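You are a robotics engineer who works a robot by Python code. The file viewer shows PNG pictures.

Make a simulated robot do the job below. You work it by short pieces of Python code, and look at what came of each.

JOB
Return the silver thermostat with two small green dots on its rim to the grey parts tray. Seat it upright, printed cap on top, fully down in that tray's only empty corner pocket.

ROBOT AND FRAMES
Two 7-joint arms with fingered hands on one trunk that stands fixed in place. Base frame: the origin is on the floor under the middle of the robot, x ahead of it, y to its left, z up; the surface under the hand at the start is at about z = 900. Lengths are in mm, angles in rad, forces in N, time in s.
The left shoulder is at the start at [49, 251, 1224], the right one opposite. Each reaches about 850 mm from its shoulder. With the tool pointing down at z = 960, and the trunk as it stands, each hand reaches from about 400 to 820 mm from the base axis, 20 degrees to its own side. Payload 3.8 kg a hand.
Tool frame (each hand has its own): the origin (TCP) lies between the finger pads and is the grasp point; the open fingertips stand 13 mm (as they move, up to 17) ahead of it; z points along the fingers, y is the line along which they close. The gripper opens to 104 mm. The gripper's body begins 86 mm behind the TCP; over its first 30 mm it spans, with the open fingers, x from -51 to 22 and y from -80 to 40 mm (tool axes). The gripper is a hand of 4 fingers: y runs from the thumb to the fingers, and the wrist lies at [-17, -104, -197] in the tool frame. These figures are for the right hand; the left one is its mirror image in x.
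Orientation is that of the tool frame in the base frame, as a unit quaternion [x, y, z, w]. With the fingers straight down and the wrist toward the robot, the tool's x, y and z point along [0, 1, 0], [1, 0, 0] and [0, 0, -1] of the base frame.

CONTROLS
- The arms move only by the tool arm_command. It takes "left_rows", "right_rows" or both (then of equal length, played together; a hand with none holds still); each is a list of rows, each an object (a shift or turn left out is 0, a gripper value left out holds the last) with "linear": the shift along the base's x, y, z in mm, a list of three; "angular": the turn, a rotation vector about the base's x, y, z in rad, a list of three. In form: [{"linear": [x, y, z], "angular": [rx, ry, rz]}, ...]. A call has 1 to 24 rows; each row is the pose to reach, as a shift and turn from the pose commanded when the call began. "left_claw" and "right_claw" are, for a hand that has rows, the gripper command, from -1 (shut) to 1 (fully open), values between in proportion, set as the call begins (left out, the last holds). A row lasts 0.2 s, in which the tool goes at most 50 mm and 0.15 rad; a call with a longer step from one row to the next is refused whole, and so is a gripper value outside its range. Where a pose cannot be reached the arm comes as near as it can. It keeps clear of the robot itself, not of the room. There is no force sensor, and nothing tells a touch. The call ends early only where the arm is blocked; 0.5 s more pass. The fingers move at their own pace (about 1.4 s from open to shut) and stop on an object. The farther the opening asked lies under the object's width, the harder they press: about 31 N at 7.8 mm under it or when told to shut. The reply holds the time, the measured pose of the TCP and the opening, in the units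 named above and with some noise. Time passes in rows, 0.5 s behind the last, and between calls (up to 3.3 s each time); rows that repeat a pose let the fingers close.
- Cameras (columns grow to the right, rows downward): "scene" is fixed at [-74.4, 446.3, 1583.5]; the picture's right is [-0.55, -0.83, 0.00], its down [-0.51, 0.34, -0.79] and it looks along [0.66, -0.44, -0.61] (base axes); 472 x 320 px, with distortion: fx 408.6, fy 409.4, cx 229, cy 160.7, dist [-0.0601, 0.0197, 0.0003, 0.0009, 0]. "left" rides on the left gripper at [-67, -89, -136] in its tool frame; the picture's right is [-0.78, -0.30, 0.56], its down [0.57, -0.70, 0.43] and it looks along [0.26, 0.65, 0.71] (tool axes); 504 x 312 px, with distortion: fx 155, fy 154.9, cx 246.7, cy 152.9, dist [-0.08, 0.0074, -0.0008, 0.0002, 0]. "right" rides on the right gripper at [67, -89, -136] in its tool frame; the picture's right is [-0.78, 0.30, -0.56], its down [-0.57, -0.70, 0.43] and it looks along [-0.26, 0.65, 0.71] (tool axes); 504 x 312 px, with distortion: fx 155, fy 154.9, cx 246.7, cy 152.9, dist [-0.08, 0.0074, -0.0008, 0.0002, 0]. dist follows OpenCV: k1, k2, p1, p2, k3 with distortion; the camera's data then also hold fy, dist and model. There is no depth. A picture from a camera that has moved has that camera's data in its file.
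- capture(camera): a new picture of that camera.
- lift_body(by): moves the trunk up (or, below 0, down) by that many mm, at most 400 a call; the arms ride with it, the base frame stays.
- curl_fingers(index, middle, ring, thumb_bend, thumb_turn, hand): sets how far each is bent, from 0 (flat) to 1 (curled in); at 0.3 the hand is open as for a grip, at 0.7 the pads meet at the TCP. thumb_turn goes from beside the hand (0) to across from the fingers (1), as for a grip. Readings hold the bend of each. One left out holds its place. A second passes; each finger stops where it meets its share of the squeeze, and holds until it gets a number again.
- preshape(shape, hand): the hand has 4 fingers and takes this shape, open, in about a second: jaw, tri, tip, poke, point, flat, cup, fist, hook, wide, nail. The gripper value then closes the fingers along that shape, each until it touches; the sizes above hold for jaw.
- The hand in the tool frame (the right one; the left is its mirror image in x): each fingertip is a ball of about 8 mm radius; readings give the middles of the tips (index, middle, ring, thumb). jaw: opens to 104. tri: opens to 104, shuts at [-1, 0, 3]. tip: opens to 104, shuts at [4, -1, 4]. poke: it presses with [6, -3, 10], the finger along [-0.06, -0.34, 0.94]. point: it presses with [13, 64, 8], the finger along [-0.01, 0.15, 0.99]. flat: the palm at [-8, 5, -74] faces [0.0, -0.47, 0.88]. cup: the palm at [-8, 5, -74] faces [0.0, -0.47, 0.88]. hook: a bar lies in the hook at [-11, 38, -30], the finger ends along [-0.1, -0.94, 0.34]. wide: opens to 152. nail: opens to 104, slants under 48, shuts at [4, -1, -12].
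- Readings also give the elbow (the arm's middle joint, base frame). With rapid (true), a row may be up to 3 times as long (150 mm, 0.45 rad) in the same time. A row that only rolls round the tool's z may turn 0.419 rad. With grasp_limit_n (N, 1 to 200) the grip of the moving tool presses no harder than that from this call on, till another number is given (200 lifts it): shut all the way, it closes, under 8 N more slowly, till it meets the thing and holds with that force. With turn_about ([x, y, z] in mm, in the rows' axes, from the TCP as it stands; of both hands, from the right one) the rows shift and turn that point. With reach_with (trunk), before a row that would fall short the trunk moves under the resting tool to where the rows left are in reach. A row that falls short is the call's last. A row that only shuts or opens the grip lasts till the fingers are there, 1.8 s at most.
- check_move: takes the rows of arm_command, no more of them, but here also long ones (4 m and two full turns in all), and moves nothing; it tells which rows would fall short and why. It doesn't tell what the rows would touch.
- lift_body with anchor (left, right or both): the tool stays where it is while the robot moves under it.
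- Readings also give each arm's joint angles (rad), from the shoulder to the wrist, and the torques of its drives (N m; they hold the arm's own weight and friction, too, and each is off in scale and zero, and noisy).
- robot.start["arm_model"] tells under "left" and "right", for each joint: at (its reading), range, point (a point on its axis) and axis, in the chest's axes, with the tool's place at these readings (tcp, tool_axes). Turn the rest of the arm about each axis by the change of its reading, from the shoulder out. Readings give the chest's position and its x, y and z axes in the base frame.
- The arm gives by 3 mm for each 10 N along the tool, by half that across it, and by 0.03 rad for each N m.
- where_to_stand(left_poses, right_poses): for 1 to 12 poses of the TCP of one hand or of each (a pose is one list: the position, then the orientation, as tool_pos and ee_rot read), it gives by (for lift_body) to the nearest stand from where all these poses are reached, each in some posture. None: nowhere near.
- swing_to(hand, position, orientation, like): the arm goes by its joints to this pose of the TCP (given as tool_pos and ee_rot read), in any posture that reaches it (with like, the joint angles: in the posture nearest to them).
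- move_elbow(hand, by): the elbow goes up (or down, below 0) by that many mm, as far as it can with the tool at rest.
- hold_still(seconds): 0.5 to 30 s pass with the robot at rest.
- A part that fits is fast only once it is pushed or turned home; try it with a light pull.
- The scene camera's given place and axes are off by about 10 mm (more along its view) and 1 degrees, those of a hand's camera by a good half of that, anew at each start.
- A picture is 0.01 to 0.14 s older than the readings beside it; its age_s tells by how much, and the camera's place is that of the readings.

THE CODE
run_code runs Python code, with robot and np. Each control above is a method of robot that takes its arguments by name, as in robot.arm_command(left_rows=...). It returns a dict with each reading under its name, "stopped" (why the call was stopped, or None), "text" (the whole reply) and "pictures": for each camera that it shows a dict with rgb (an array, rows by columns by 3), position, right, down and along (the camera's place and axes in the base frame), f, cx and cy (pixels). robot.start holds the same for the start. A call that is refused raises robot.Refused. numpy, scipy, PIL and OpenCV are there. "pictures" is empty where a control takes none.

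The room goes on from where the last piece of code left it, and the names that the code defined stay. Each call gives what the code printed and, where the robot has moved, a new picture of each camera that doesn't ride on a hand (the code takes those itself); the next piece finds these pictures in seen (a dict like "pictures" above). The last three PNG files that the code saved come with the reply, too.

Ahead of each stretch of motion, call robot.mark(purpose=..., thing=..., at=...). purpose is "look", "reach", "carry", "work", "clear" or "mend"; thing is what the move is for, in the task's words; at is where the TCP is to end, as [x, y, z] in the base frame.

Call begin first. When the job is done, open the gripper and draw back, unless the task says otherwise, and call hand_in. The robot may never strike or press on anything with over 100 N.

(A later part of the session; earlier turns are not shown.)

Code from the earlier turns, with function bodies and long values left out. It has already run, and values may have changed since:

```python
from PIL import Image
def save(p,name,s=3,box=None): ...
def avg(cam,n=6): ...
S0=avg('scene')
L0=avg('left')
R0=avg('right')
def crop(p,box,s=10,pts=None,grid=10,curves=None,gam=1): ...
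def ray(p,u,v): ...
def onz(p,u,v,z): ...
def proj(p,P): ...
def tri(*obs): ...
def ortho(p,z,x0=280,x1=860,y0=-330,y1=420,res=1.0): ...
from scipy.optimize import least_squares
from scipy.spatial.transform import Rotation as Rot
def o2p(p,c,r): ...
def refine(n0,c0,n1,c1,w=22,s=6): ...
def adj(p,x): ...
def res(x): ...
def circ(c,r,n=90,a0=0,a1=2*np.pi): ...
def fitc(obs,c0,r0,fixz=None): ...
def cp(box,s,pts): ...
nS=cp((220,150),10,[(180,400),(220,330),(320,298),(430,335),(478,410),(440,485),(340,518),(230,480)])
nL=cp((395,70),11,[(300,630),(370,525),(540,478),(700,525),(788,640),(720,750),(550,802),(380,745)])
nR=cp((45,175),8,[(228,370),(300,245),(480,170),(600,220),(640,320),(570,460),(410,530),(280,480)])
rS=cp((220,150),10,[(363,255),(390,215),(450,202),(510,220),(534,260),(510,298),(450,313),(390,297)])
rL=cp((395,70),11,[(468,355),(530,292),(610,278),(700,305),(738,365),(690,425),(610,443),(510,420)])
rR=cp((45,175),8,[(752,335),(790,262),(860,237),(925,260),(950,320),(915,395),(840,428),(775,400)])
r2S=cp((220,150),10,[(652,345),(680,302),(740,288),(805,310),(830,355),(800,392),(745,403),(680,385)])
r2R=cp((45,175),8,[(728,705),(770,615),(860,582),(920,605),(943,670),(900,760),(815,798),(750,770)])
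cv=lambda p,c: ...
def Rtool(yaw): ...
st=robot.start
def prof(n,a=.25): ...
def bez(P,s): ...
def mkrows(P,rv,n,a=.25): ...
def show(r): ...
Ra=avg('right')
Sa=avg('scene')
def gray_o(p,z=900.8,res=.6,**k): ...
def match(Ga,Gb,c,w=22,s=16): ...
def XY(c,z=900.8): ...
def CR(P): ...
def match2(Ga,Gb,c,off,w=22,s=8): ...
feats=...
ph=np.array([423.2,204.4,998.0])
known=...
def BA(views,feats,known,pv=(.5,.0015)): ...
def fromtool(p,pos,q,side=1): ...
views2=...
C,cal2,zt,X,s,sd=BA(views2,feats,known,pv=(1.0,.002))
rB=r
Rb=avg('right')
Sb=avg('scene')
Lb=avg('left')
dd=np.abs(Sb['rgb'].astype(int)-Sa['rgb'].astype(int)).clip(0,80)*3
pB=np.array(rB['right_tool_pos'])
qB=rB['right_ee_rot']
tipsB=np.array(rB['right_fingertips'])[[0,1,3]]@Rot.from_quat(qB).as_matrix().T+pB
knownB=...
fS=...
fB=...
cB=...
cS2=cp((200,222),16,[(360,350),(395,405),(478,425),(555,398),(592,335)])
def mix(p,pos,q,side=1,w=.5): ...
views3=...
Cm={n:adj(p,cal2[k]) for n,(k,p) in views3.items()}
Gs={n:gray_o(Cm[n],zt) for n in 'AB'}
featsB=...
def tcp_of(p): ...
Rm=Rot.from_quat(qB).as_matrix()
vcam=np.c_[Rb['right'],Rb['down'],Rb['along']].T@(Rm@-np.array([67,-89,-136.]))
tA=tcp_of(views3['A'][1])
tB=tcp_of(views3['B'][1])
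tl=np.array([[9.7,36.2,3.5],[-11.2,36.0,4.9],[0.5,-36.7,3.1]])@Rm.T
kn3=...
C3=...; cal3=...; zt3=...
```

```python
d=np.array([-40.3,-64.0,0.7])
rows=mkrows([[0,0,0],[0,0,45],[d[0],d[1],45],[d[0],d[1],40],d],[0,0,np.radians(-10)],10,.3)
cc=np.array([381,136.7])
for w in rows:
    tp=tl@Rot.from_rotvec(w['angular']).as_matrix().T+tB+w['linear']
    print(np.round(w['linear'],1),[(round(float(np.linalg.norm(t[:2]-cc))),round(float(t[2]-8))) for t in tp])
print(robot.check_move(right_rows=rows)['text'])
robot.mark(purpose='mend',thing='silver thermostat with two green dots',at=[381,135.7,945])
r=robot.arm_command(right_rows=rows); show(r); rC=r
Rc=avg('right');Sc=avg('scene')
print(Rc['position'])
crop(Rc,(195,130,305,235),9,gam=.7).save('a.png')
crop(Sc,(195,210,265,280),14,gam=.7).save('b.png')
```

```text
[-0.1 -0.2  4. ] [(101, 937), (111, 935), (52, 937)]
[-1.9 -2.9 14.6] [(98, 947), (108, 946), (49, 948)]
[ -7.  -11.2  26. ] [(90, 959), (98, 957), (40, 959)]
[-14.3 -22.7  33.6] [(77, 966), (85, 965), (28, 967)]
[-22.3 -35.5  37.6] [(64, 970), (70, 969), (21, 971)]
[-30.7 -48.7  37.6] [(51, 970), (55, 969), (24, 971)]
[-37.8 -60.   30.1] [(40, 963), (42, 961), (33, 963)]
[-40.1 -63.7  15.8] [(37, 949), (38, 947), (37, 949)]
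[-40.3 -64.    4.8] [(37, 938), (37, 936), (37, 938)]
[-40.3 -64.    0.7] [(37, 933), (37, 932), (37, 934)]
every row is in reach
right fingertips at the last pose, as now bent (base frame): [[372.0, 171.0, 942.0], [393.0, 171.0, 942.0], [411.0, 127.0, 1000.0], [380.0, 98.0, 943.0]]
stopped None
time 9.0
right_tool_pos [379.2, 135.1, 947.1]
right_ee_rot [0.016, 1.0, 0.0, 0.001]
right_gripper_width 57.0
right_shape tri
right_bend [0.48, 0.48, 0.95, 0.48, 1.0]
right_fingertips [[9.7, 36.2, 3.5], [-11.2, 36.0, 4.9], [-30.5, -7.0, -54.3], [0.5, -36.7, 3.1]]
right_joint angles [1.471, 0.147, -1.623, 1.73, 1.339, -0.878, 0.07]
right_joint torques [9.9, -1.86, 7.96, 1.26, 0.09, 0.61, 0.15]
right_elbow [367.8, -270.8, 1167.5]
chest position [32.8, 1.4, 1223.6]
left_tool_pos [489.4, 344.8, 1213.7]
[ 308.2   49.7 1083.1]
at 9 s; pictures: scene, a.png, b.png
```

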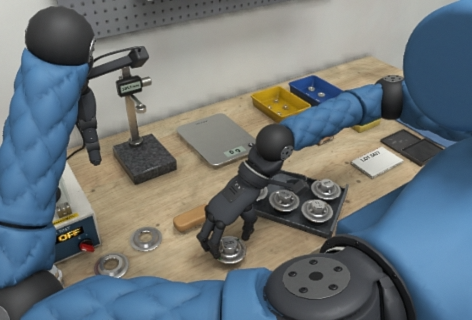

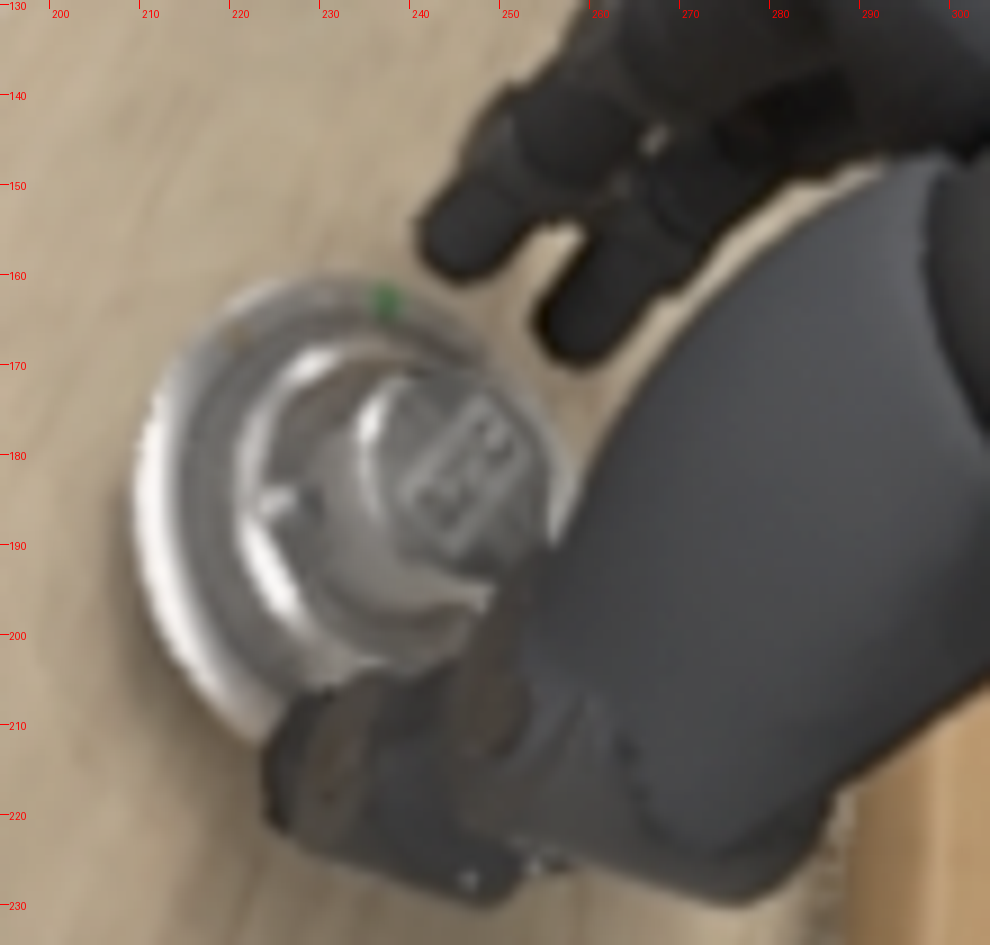

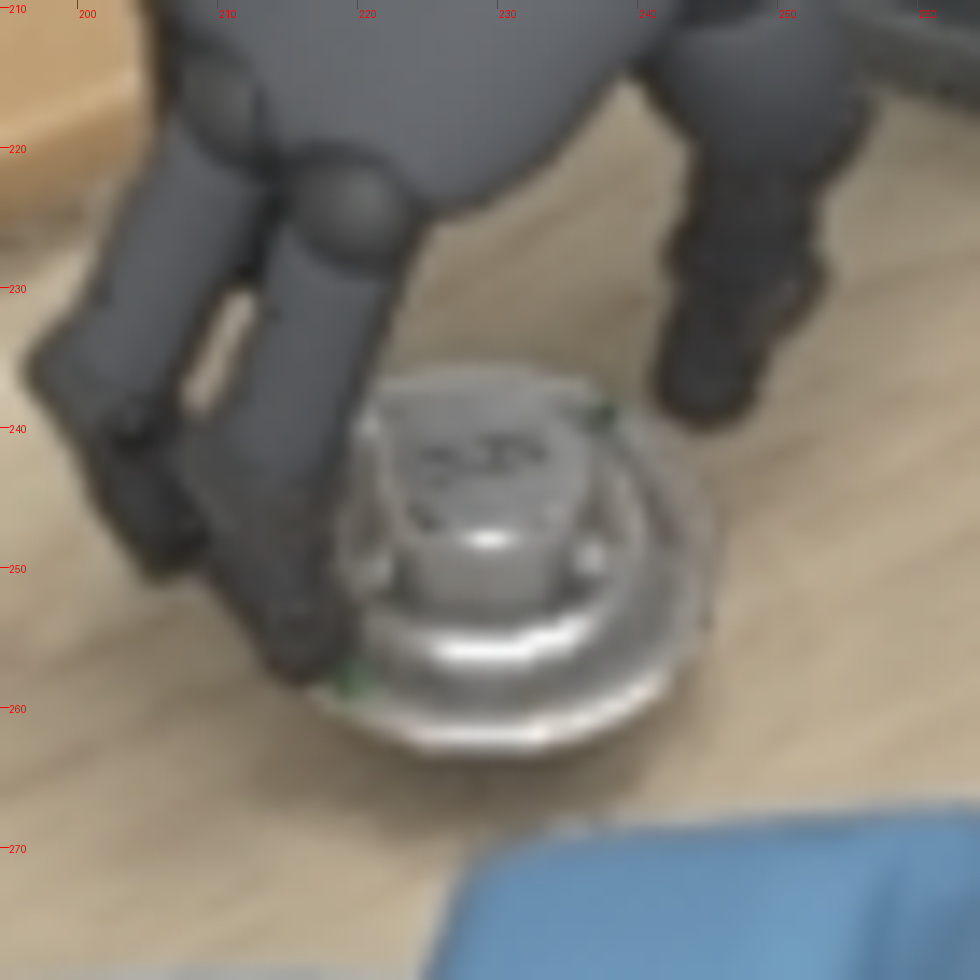

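```python
pC=np.array(rC['right_tool_pos']); RC=Rot.from_quat(rC['right_ee_rot']).as_matrix()
vc=mix(Rc,pC,rC['right_ee_rot']); tC=tcp_of(vc); Cc=adj(vc,cal3['R'])
print(tC)
for name,obs in (('label',((Cc,245.8,182),(C3['S'],229.3,242.2))),('dot',((Cc,237.3,163),(C3['S'],219.4,257.7))),('index',((Cc,246.2,155.8),(C3['S'],215.9,254.6)))):
    P,e=tri(*obs); print(name,P,e,(RC.T@(P-tC)).round(1))
fC=cp((195,130),9,[(133,490),(155,385),(230,300),(330,270),(420,290),(540,410),(150,610),(200,695),(250,740)])
f,e=fitc([(C3['S'],fS),(Cc,fC)],[380,137,928],35); print(f,e,RC.T@(f[:3]-tC))
print(proj(C3['S'],tC+np.array(rC['right_fingertips'])[[0,1,3]]@RC.T))
```

```text
[378.77515557 135.73958018 947.15604681]
label [379.1 136.  948.5] [array([0.2, 0. ]), array([0.1, 0.1])] [-0.3  0.3 -1.3]
dot [368.7 165.7 929.9] [array([0.7, 0.1]), array([0.3, 0.3])] [11.1 29.6 17.2]
index [370.9 173.  942.8] [array([0.1, 0. ]), array([0. , 0.1])] [ 9.1 37.   4.3]
[379.5 136.4 927.9  35.7] 0.21 [-0.66484176  0.6826548  19.2574365 ]
[[216.45581996 254.44218573]
 [211.30077058 247.78019724]
 [244.84631261 236.86375341]]
at 9 s; pictures: none, as the robot has not moved
```

```python
robot.mark(purpose='reach',thing='silver thermostat with two green dots',at=[379.5,135.5,946.5])
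r=robot.arm_command(right_rows=[dict(linear=[0,0,0])],right_claw=-1,grasp_limit_n=16); show(r); rD=r
Rd=avg('right');Sd=avg('scene')
print(Rd['position'])
crop(Rd,(195,130,305,235),9,gam=.7).save('a.png')
crop(Sd,(195,210,265,280),14,gam=.7).save('b.png')
```

```text
stopped None
time 10.9
right_tool_pos [379.1, 135.1, 946.7]
right_ee_rot [0.016, 1.0, 0.0, 0.001]
right_gripper_width 21.4
right_shape tri
right_bend [0.63, 0.63, 0.96, 0.6, 1.0]
right_fingertips [[7.7, 17.4, 4.3], [-10.8, 17.2, 4.4], [-29.1, -6.5, -56.5], [0.1, -21.0, 2.9]]
right_joint angles [1.47, 0.147, -1.623, 1.73, 1.339, -0.876, 0.068]
right_joint torques [10.16, -0.93, 7.89, 1.49, 0.05, 0.68, 0.21]
right_elbow [367.8, -270.8, 1167.5]
chest position [32.8, 1.4, 1223.6]
left_tool_pos [489.5, 344.7, 1213.6]
[ 308.1   49.7 1082.7]
at 11 s; pictures: scene, a.png, b.png
```

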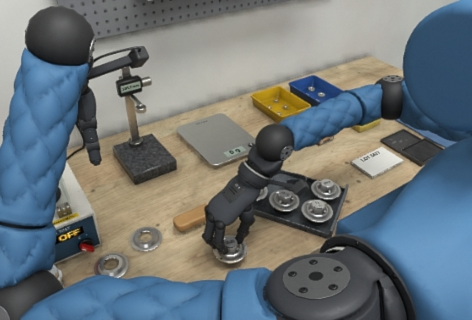

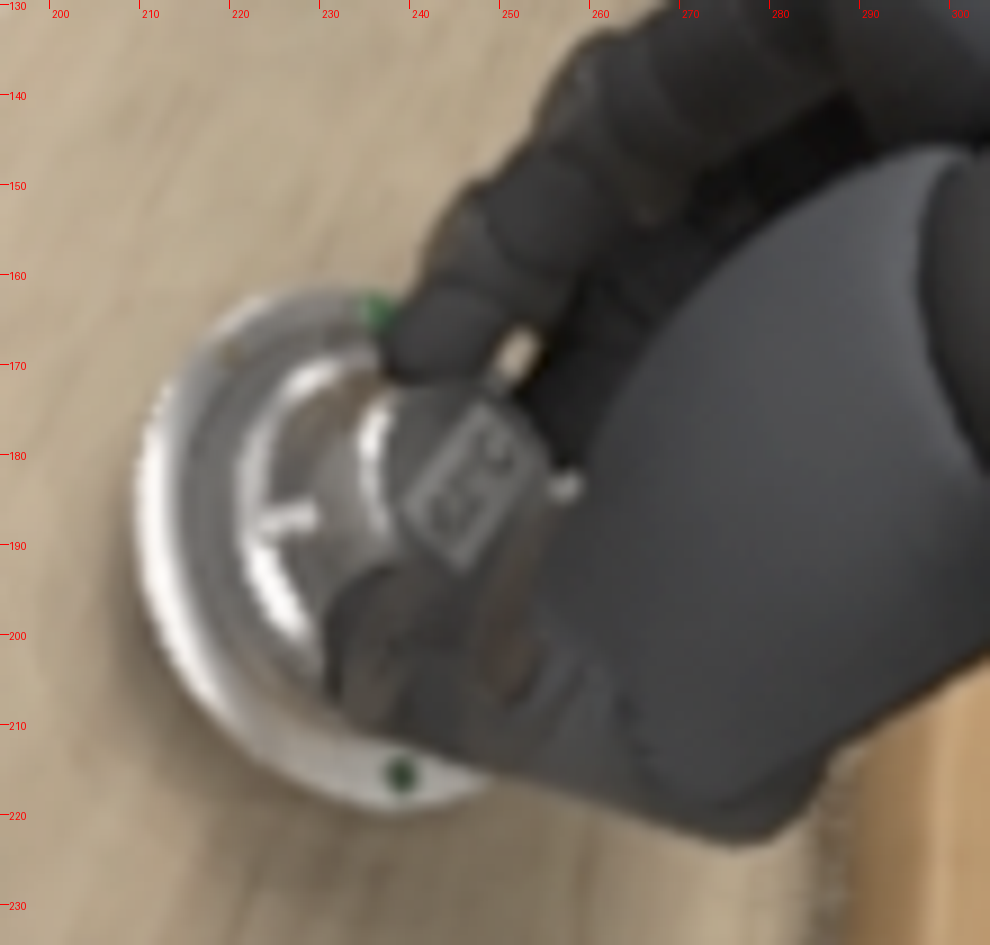

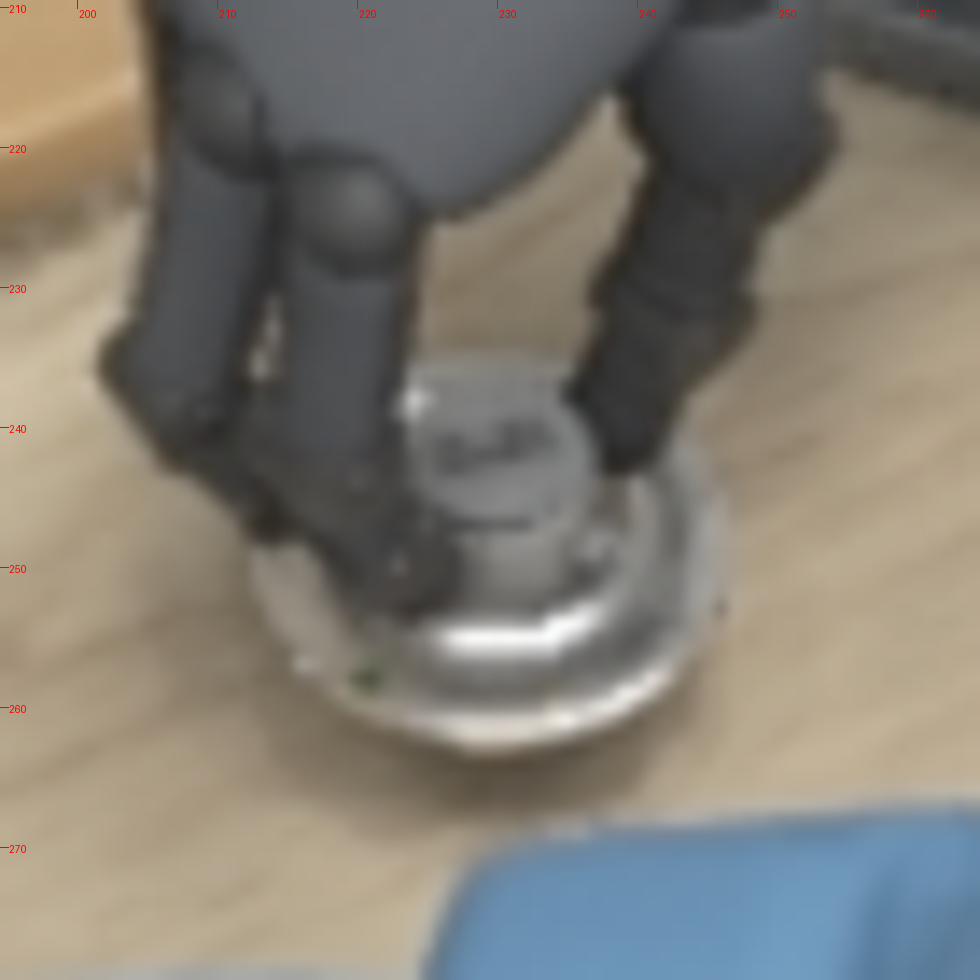

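```python
p0=np.array([379.0,135.4,946.8]); p1=np.array([537.9,-73.7,976])
rows=mkrows([p0,p0+[0,0,75],[400,110,1065],[530,-62,1050],p1+[0,0,55],p1],[0,0,np.radians(-38)],17,.3)
for w in rows:
    q=p0+w['linear']; print(q.round(1),'base z',round(q[2]-46),'d nb',round(float(np.hypot(q[0]-497,q[1]+7))))
print(robot.check_move(right_rows=rows)['text'])
robot.mark(purpose='carry',thing='silver thermostat to the empty corner pocket of the grey parts tray',at=[538,-74,950])
r=robot.arm_command(right_rows=rows); show(r); rE=r
Re=avg('right');Se=avg('scene');Le=avg('left')
print(Re['position'])
save(Re,'a.png',3)
crop(Se,(225,130,305,205),13,gam=.7).save('b.png')
crop(Le,(410,55,500,145),11,gam=.7).save('c.png')
```

```text
[379.  135.4 950.8] base z 905 d nb 185
[379.5 134.8 962.5] base z 917 d nb 184
[381.7 132.  980.5] base z 934 d nb 181
[ 388.4  123.5 1000.9] base z 955 d nb 170
[ 400.2  108.2 1017.9] base z 972 d nb 150
[ 414.7   89.4 1029.1] base z 983 d nb 127
[ 430.1   69.2 1036.1] base z 990 d nb 101
[ 445.8   48.6 1040.1] base z 994 d nb 76
[ 461.7   27.7 1041.7] base z 996 d nb 49
[ 477.6    6.7 1041.3] base z 995 d nb 24
[ 493.4  -14.2 1038.7] base z 993 d nb 8
[ 508.9  -34.8 1033.4] base z 987 d nb 30
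[ 523.3  -54.  1023.9] base z 978 d nb 54
[ 533.6  -67.8 1008.8] base z 963 d nb 71
[537.4 -72.9 991.7] base z 946 d nb 77
[537.9 -73.7 980. ] base z 934 d nb 78
[537.9 -73.7 976. ] base z 930 d nb 78
every row is in reach
right fingertips at the last pose, as now bent (base frame): [[545.0, -56.0, 971.0], [559.0, -68.0, 971.0], [558.0, -99.0, 1031.0], [526.0, -90.0, 972.0]]
stopped None
time 15.4
right_tool_pos [539.1, -73.4, 975.2]
right_ee_rot [0.343, 0.939, -0.001, 0.001]
right_gripper_width 20.1
right_shape tri
right_bend [0.63, 0.64, 1.0, 0.61, 1.0]
right_fingertips [[7.7, 17.4, 4.3], [-11.1, 16.5, 2.3], [-30.1, -5.0, -63.3], [0.1, -21.0, 2.9]]
right_joint angles [1.524, 0.635, -1.553, 1.751, 1.274, -0.911, 0.311]
right_joint torques [11.74, 0.1, 8.37, 1.21, -0.09, 0.65, 0.31]
right_elbow [323.5, -419.2, 1188.2]
chest position [34.1, 0.8, 1222.0]
left_tool_pos [489.2, 344.2, 1214.0]
[ 430.1  -96.7 1110.6]
at 15 s; pictures: scene, a.png, b.png, c.png
```

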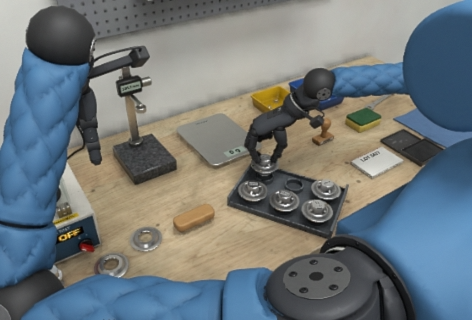

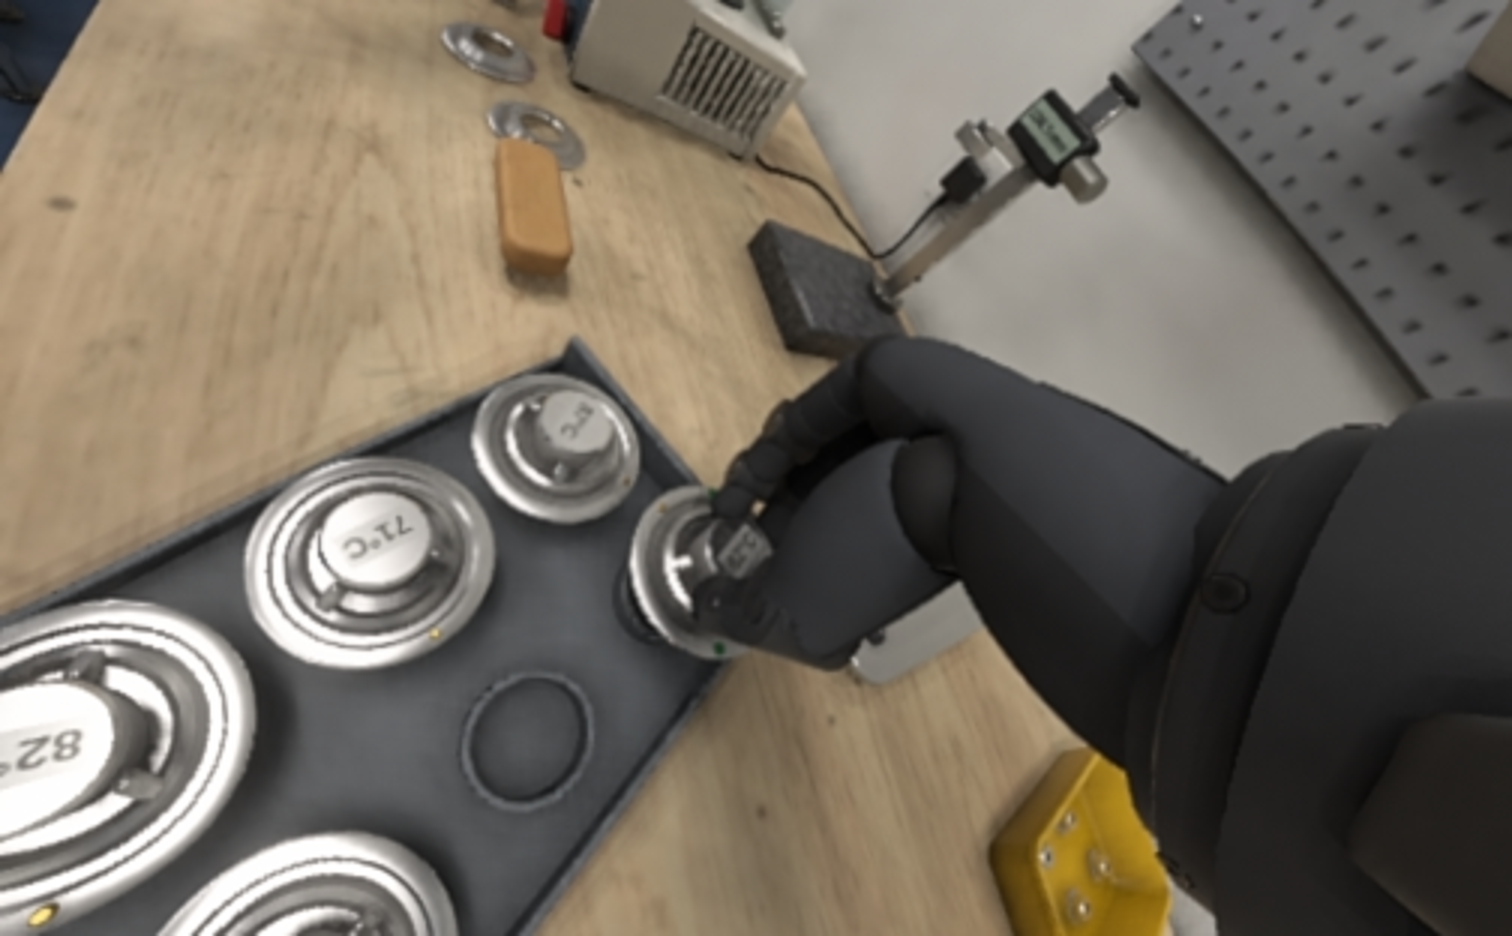

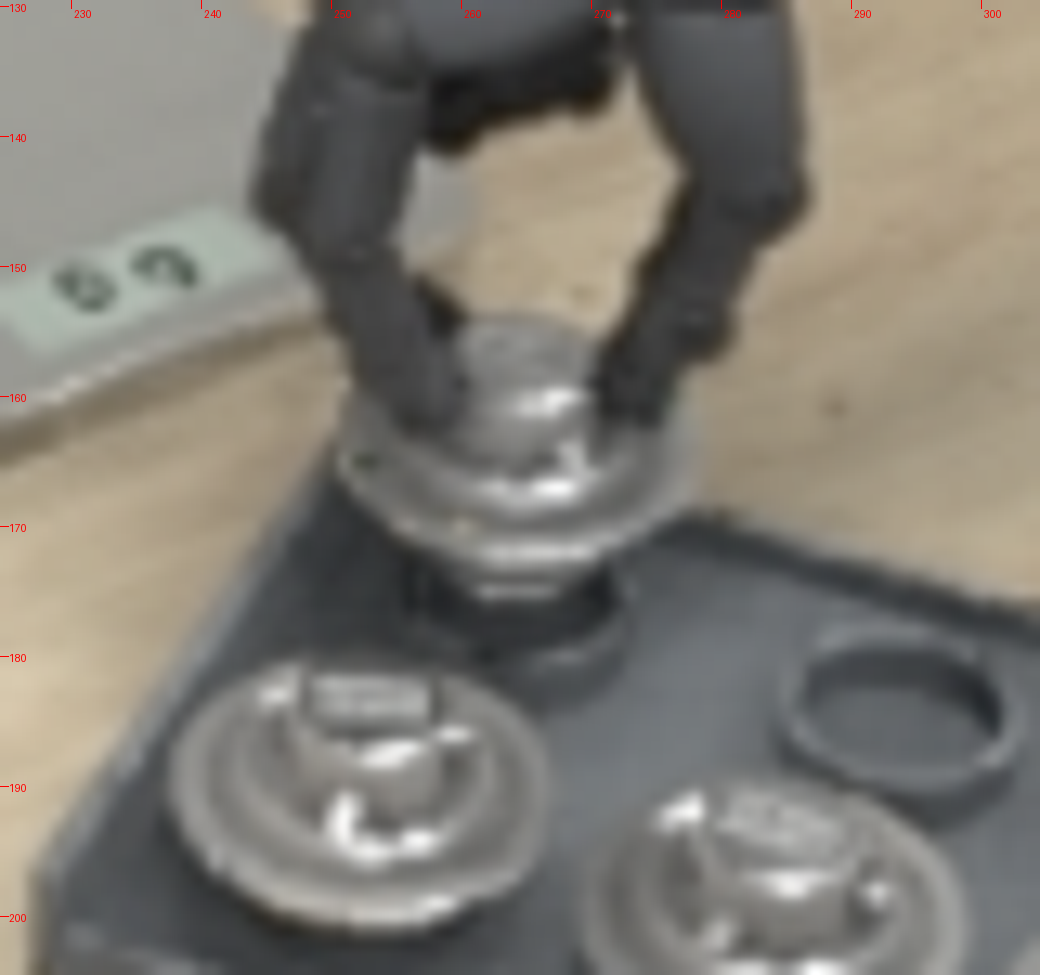

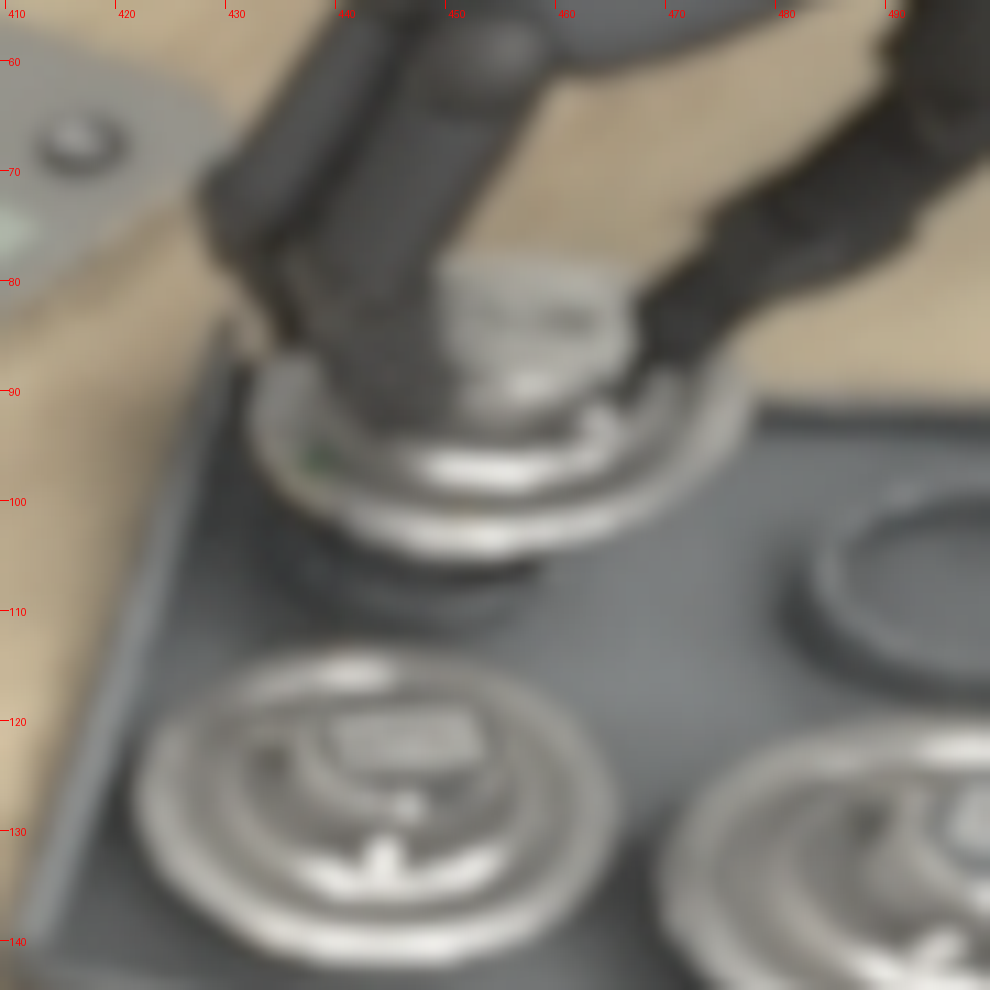

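```python
crop(Re,(195,150,270,228),14,gam=.6,grid=5).save('a.png')
crop(Re,(145,105,225,280),7,gam=.7).save('b.png')
crop(Se,(245,148,283,188),26,gam=.6,grid=5).save('c.png')
```

```text
at 15 s; pictures: a.png, b.png, c.png
```

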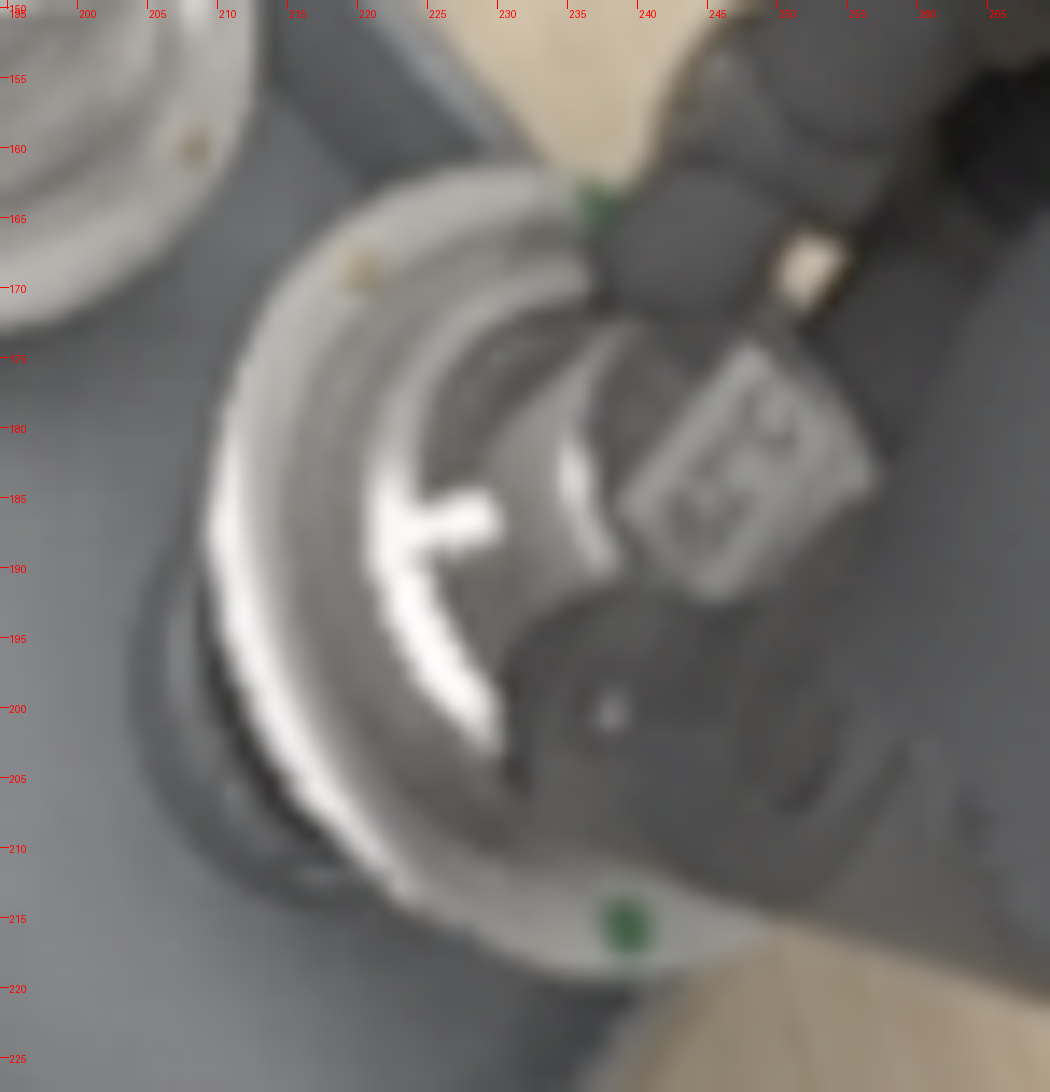

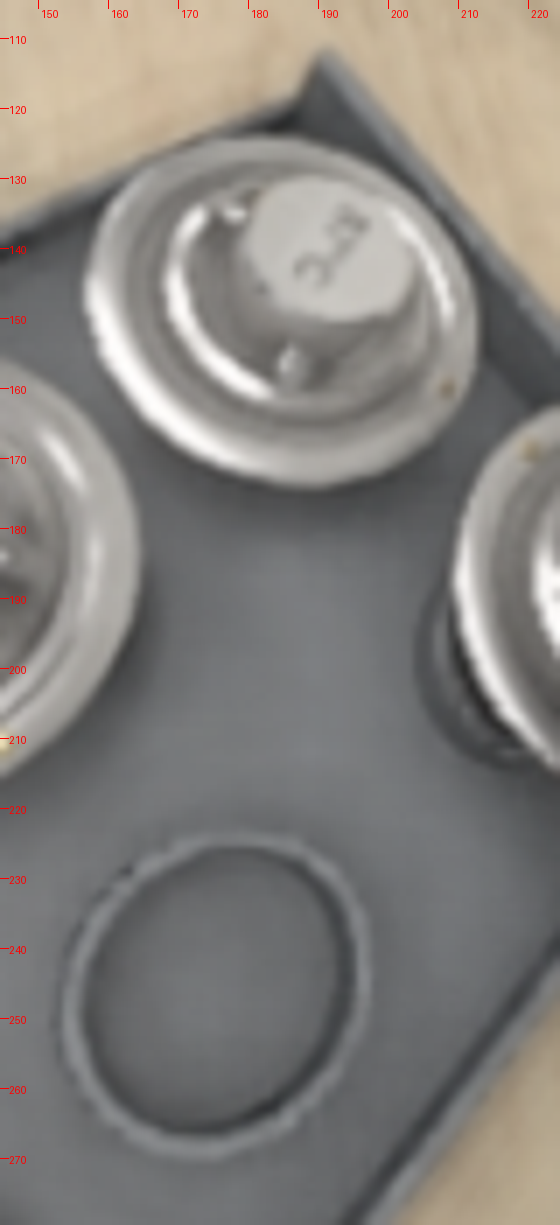

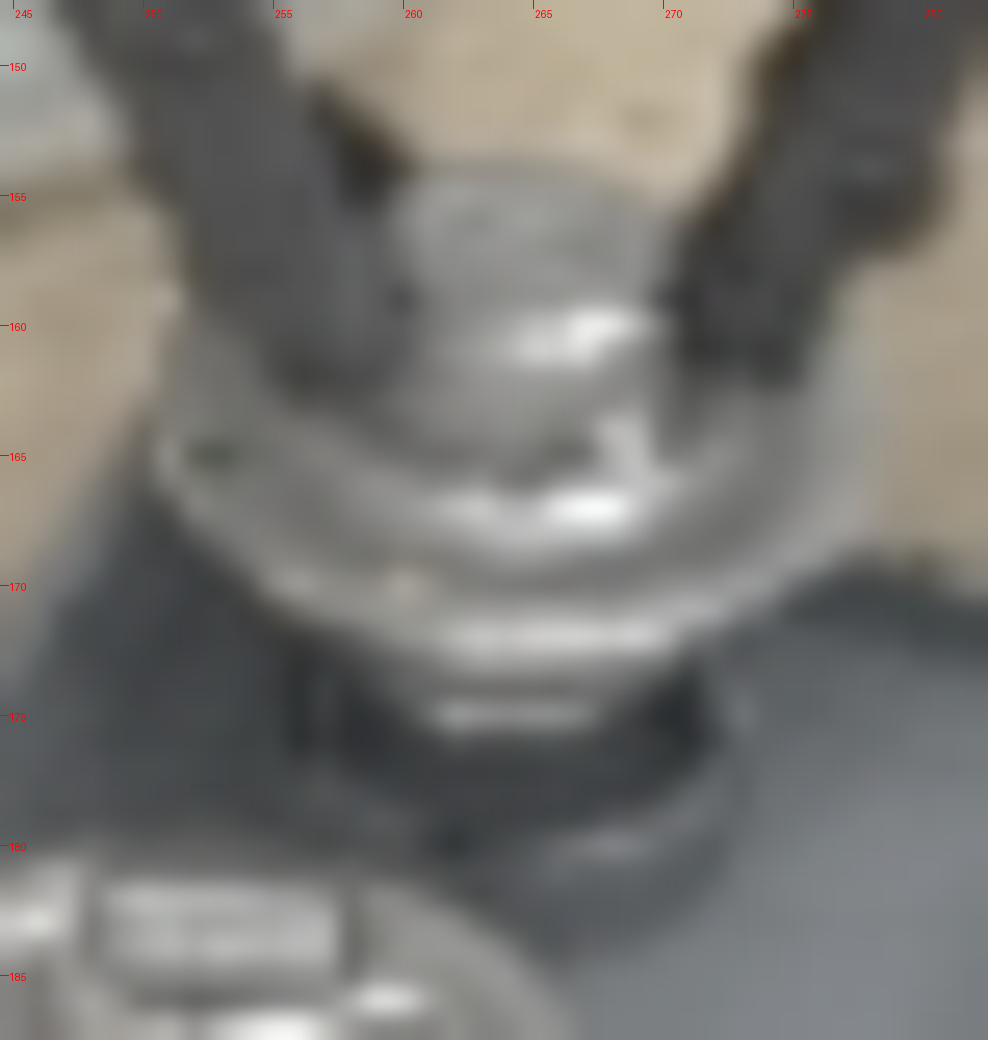

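```python
pE=np.array(rE['right_tool_pos']); RE=Rot.from_quat(rE['right_ee_rot']).as_matrix()
views4=dict(views3); views4['E']=('R',mix(Re,pE,rE['right_ee_rot'])); tE=tcp_of(views4['E'][1]); print(tE)
C3['E']=adj(views4['E'][1],cal3['R'])
Gs={n:gray_o(C3[n],zt3) for n in 'SLRE'}
featsE=[]
for P,w,ns in [((547,220),9,'RS'),((628,-163),18,'RS'),((568,-184),20,'RS'),((315,114),14,'L'),((430,42),26,'RSL'),((442,113),28,'SL'),((577,137),26,'RSL'),((378,131),24,'SL'),((600,86),28,'RS'),((347,47),22,'L')]:
    c=CR(P); ob={'E':proj(C3['E'],XY(c,zt3))[0]}; o=[]
    for n in ns:
        c2,q=match(Gs['E'],Gs[n],c,w,8); o.append((n,np.round(np.array(c2)-c,1).tolist(),round(q,2)))
        if q>.85 and np.abs(np.array(c2)-c).max()<7.9: ob[n]=proj(C3[n],XY(c2,zt3))[0]
    print(P,o)
    if len(ob)>1: featsE.append((1,ob))
featsE+=[(0,dict(E=(190.9,112.5),S=(227.8,197),L=(412.6,139.5),R=(74,190.8))),(0,dict(E=(208.3,160.1),R=(120.6,209.6)))]
fb=[f for f in featsB if not(f[0]==1 and np.linalg.norm(onz(C3['A'],*f[1]['A'],zt3)[:2]-[600,140])<10)]
C4,cal4,zt4,X,s,sd=BA(views4,feats+fb+featsE,kn3,pv=(1.0,.002)); print('cost',round(s.cost,1),zt4,{k:v.round(4) for k,v in cal4.items()}); print(s.x[19:49].reshape(-1,6).round(3))
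r2E=cp((145,105),7,[(70,1000),(100,905),(170,852),(240,837),(315,862),(357,925),(360,1010),(305,1105),(205,1148),(125,1122),(80,1062)])
rE_=cp((195,150),14,[(182,640),(185,700),(235,800),(320,875)])
ring2,e=fitc([(C4['S'],r2S),(C4['R'],r2R),(C4['E'],r2E)],[470,-115,918],22); print('ring2',ring2,e)
ring,e=fitc([(C4['S'],rS),(C4['L'],rL),(C4['R'],rR),(C4['E'],rE_)],[538,-75,918],22); print('ring',ring,e)
nE=cp((145,105),7,[(85,285),(120,195),(190,148),(260,137),(380,175),(455,250),(480,335),(440,430),(310,488),(200,460),(115,380)])
print('nb',fitc([(C4['S'],nS),(C4['L'],nL),(C4['R'],nR),(C4['E'],nE)],[497,-7,931],35))
hE=cp((195,150),14,[(205,535),(225,400),(280,280),(380,195),(490,163),(235,680),(310,810),(400,905),(500,955),(610,982),(700,968)])
hS=cp((245,148),26,[(150,450),(185,525),(270,605),(400,655),(540,672),(680,650),(800,575),(865,510),(885,400)])
Le1=adj(mix(Le,rE['left_tool_pos'],rE['left_ee_rot'],-1),cal4['L'])
hL=cp((410,55),11,[(248,410),(280,480),(360,535),(480,562),(600,540),(700,482),(755,405)])
print('held',fitc([(C4['S'],hS),(C4['E'],hE)],[538,-75,956],35))
print('dot',tri((C4['S'],252.5,165),(C4['E'],236.9,164)),'pin',tri((C4['S'],260,170),(C4['E'],220.2,168.8)),'label',tri((C4['S'],264.8,157),(C4['E'],247,183.4)))
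```

```text
[539.00300571 -72.47168276 975.00912426]
(547, 220) [('R', [3.0, 0.4], 0.99), ('S', [2.4, 0.6], 0.99)]
(628, -163) [('R', [-1.2, 0.2], 0.96), ('S', [-0.4, 0.2], 0.88)]
(568, -184) [('R', [-1.2, -0.2], 0.99), ('S', [-2.4, 1.2], 0.98)]
(315, 114) [('L', [1.2, 1.6], 0.97)]
(430, 42) [('R', [1.4, 0.4], 0.97), ('S', [3.4, 0.4], 0.85), ('L', [1.6, 0.2], 0.94)]
(442, 113) [('S', [1.6, 0.4], 0.99), ('L', [1.2, 0.4], 0.98)]
(577, 137) [('R', [1.4, 0.4], 1.0), ('S', [1.6, 0.6], 0.98), ('L', [1.0, 0.4], 0.97)]
(378, 131) [('S', [1.6, 0.6], 0.99), ('L', [1.6, 0.6], 0.98)]
(600, 86) [('R', [1.4, 0.6], 0.99), ('S', [1.6, 0.6], 0.99)]
(347, 47) [('L', [-3.4, -2.2], 0.22)]
cost 27.6 900.9120366867123 {'S': array([ 0.2779,  3.7372,  3.2932,  0.004 ,  0.006 , -0.0118]), 'L': array([ 3.1872,  1.8146, -2.1256, -0.0021, -0.0004, -0.0015]), 'R': array([ 4.7647,  0.4945,  0.0865, -0.0001, -0.0016,  0.0022])}
[[ 0.317  0.194 -0.129 -0.    -0.    -0.   ]
 [ 0.321  0.133 -0.073  0.001 -0.     0.   ]
 [-0.371  0.347  0.31  -0.001  0.    -0.001]
 [ 0.543 -0.444 -0.138 -0.     0.     0.002]
 [-0.062  0.014 -0.091  0.    -0.    -0.   ]]
ring2 [ 471.5 -116.6  917.6   21.7] 0.28
ring [538.  -75.5 918.2  21.9] 0.17
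nb (array([496.4,  -7.4, 931.7,  35.8]), np.float64(0.4))
held (array([540.8, -73.8, 954. ,  35.9]), np.float64(0.26))
dot (array([547.7, -43.6, 957.8]), [array([0.1, 0.1]), array([ 0.2, -0.1])]) pin (array([522.6, -47.9, 957.2]), [array([0.1, 0.1]), array([ 0.3, -0.2])]) label (array([540.2, -73.9, 975.5]), [array([-0.1, -0.1]), array([-0.3,  0.1])])
at 15 s; pictures: none, as the robot has not moved
```

```python
Lb1=adj(mix(Lb,rB['left_tool_pos'],rB['left_ee_rot'],-1),cal4['L'])
fl,_=fitc([(C4['S'],fS),(C4['B'],fB)],[380,137,928],35); print(fl)
o=np.array([fl[0],fl[1],zt4])
M={'d1':tri((C4['S'],219.4,257.7),(C4['B'],184.2,179.7))[0]-o,'d2':tri((C4['S'],237.3,238.7),(C4['B'],158.7,250.9))[0]-o}
M['pin']=onz(C4['B'],154.5,180.8,o[2]+M['d1'][2]+.3)-o
lab=tri((C4['S'],229.3,242.2),(C4['B'],176.4,208.6))[0]-o; M['lab']=lab
print(M); hf=fl[2]-zt4
iE=cp((195,150),14,[(392,500),(395,400),(440,335),(510,295),(575,278),(400,580),(435,665),(485,725)])
iS2=cp((245,148),26,[(350,455),(440,505),(520,520),(600,508),(680,475),(730,415)])
def dcurve(cv,pts):
    r=[];n=len(cv)-1
    for q in pts:
        i=np.linalg.norm(cv-q,axis=1).argmin(); t=cv[(i+2)%n]-cv[(i-2)%n]; t/=np.linalg.norm(t); d=q-cv[i]; r.append(d[0]*t[1]-d[1]*t[0])
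    return r
def place(x,P): return Rot.from_rotvec([x[3],x[4],0]).apply(Rot.from_rotvec([0,0,x[5]]).apply(P))+x[:3]
def fitpose(pts,curves,x0,tilt=1):
    def rs(x):
        r=[]
        for p,k,uv in pts: r+=list(proj(p,place(x,M[k]))[0]-uv)
        for p,rad,h,q in curves: r+=dcurve(proj(p,place(x,circ([0,0,h],rad,1200))),q)
        r+=[x[3]/tilt,x[4]/tilt]
        return np.array(r)
    s=least_squares(rs,x0,x_scale=[1,1,1,.03,.03,.03]); return s.x,np.sqrt(np.mean(s.fun**2)),np.sqrt(np.diag(np.linalg.inv(s.jac.T@s.jac)))*.3
pts=[(C4['E'],'d1',(236.9,164)),(C4['E'],'d2',(239.2,215.6)),(C4['E'],'pin',(220.2,168.8)),(C4['E'],'lab',(247,183.4)),(C4['S'],'d1',(252.5,165)),(C4['S'],'pin',(260,170)),(C4['S'],'lab',(264.8,157))]
curves=[(C4['E'],35.6,hf,hE),(C4['S'],35.6,hf,hS),(C4['E'],22.6,hf+5.6,iE),(C4['S'],22.6,hf+5.6,iS2)]
for t in (1,1e-3):
    x,e,sdv=fitpose(pts,curves,[540,-74,929,0,0,-.66],t); print(x.round(3),e,sdv.round(3))
    if t==1: xh=x
def mcv(p,x): return [proj(p,place(x,circ([0,0,h],rr))) for rr,h in ((35.6,hf),(14,46),(19,0),(22.6,hf+5.6))]+[proj(p,circ(ring[:3],ring[3]))]
crop(dict(C4['S'],rgb=Se['rgb']),(245,148,283,188),26,gam=.6,grid=5,curves=mcv(C4['S'],xh)).save('a.png')
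crop(C4['E'],(195,150,270,228),14,gam=.6,grid=5,curves=mcv(C4['E'],xh)).save('b.png')
crop(Le1,(420,70,490,125),15,gam=.6,grid=5,curves=mcv(Le1,xh)).save('c.png')
```

```text
[380.8 137.  927.6  35.4]
{'d1': array([-11.3       ,  28.7       ,  29.48796331]), 'd2': array([ 11.1       , -29.9       ,  28.78796331]), 'pin': array([-30.30585868,  10.19113085,  29.78796331]), 'lab': array([-0.7       , -1.1       , 47.18796331])}
[540.105 -74.672 928.655  -0.026  -0.003  -0.632] 0.34189989109007757 [0.529 0.362 0.381 0.01  0.014 0.009]
[540.257 -73.787 928.125  -0.      0.     -0.619] 0.3594702796436576 [0.166 0.094 0.265 0.    0.    0.007]
at 15 s; pictures: a.png, b.png, c.png
```

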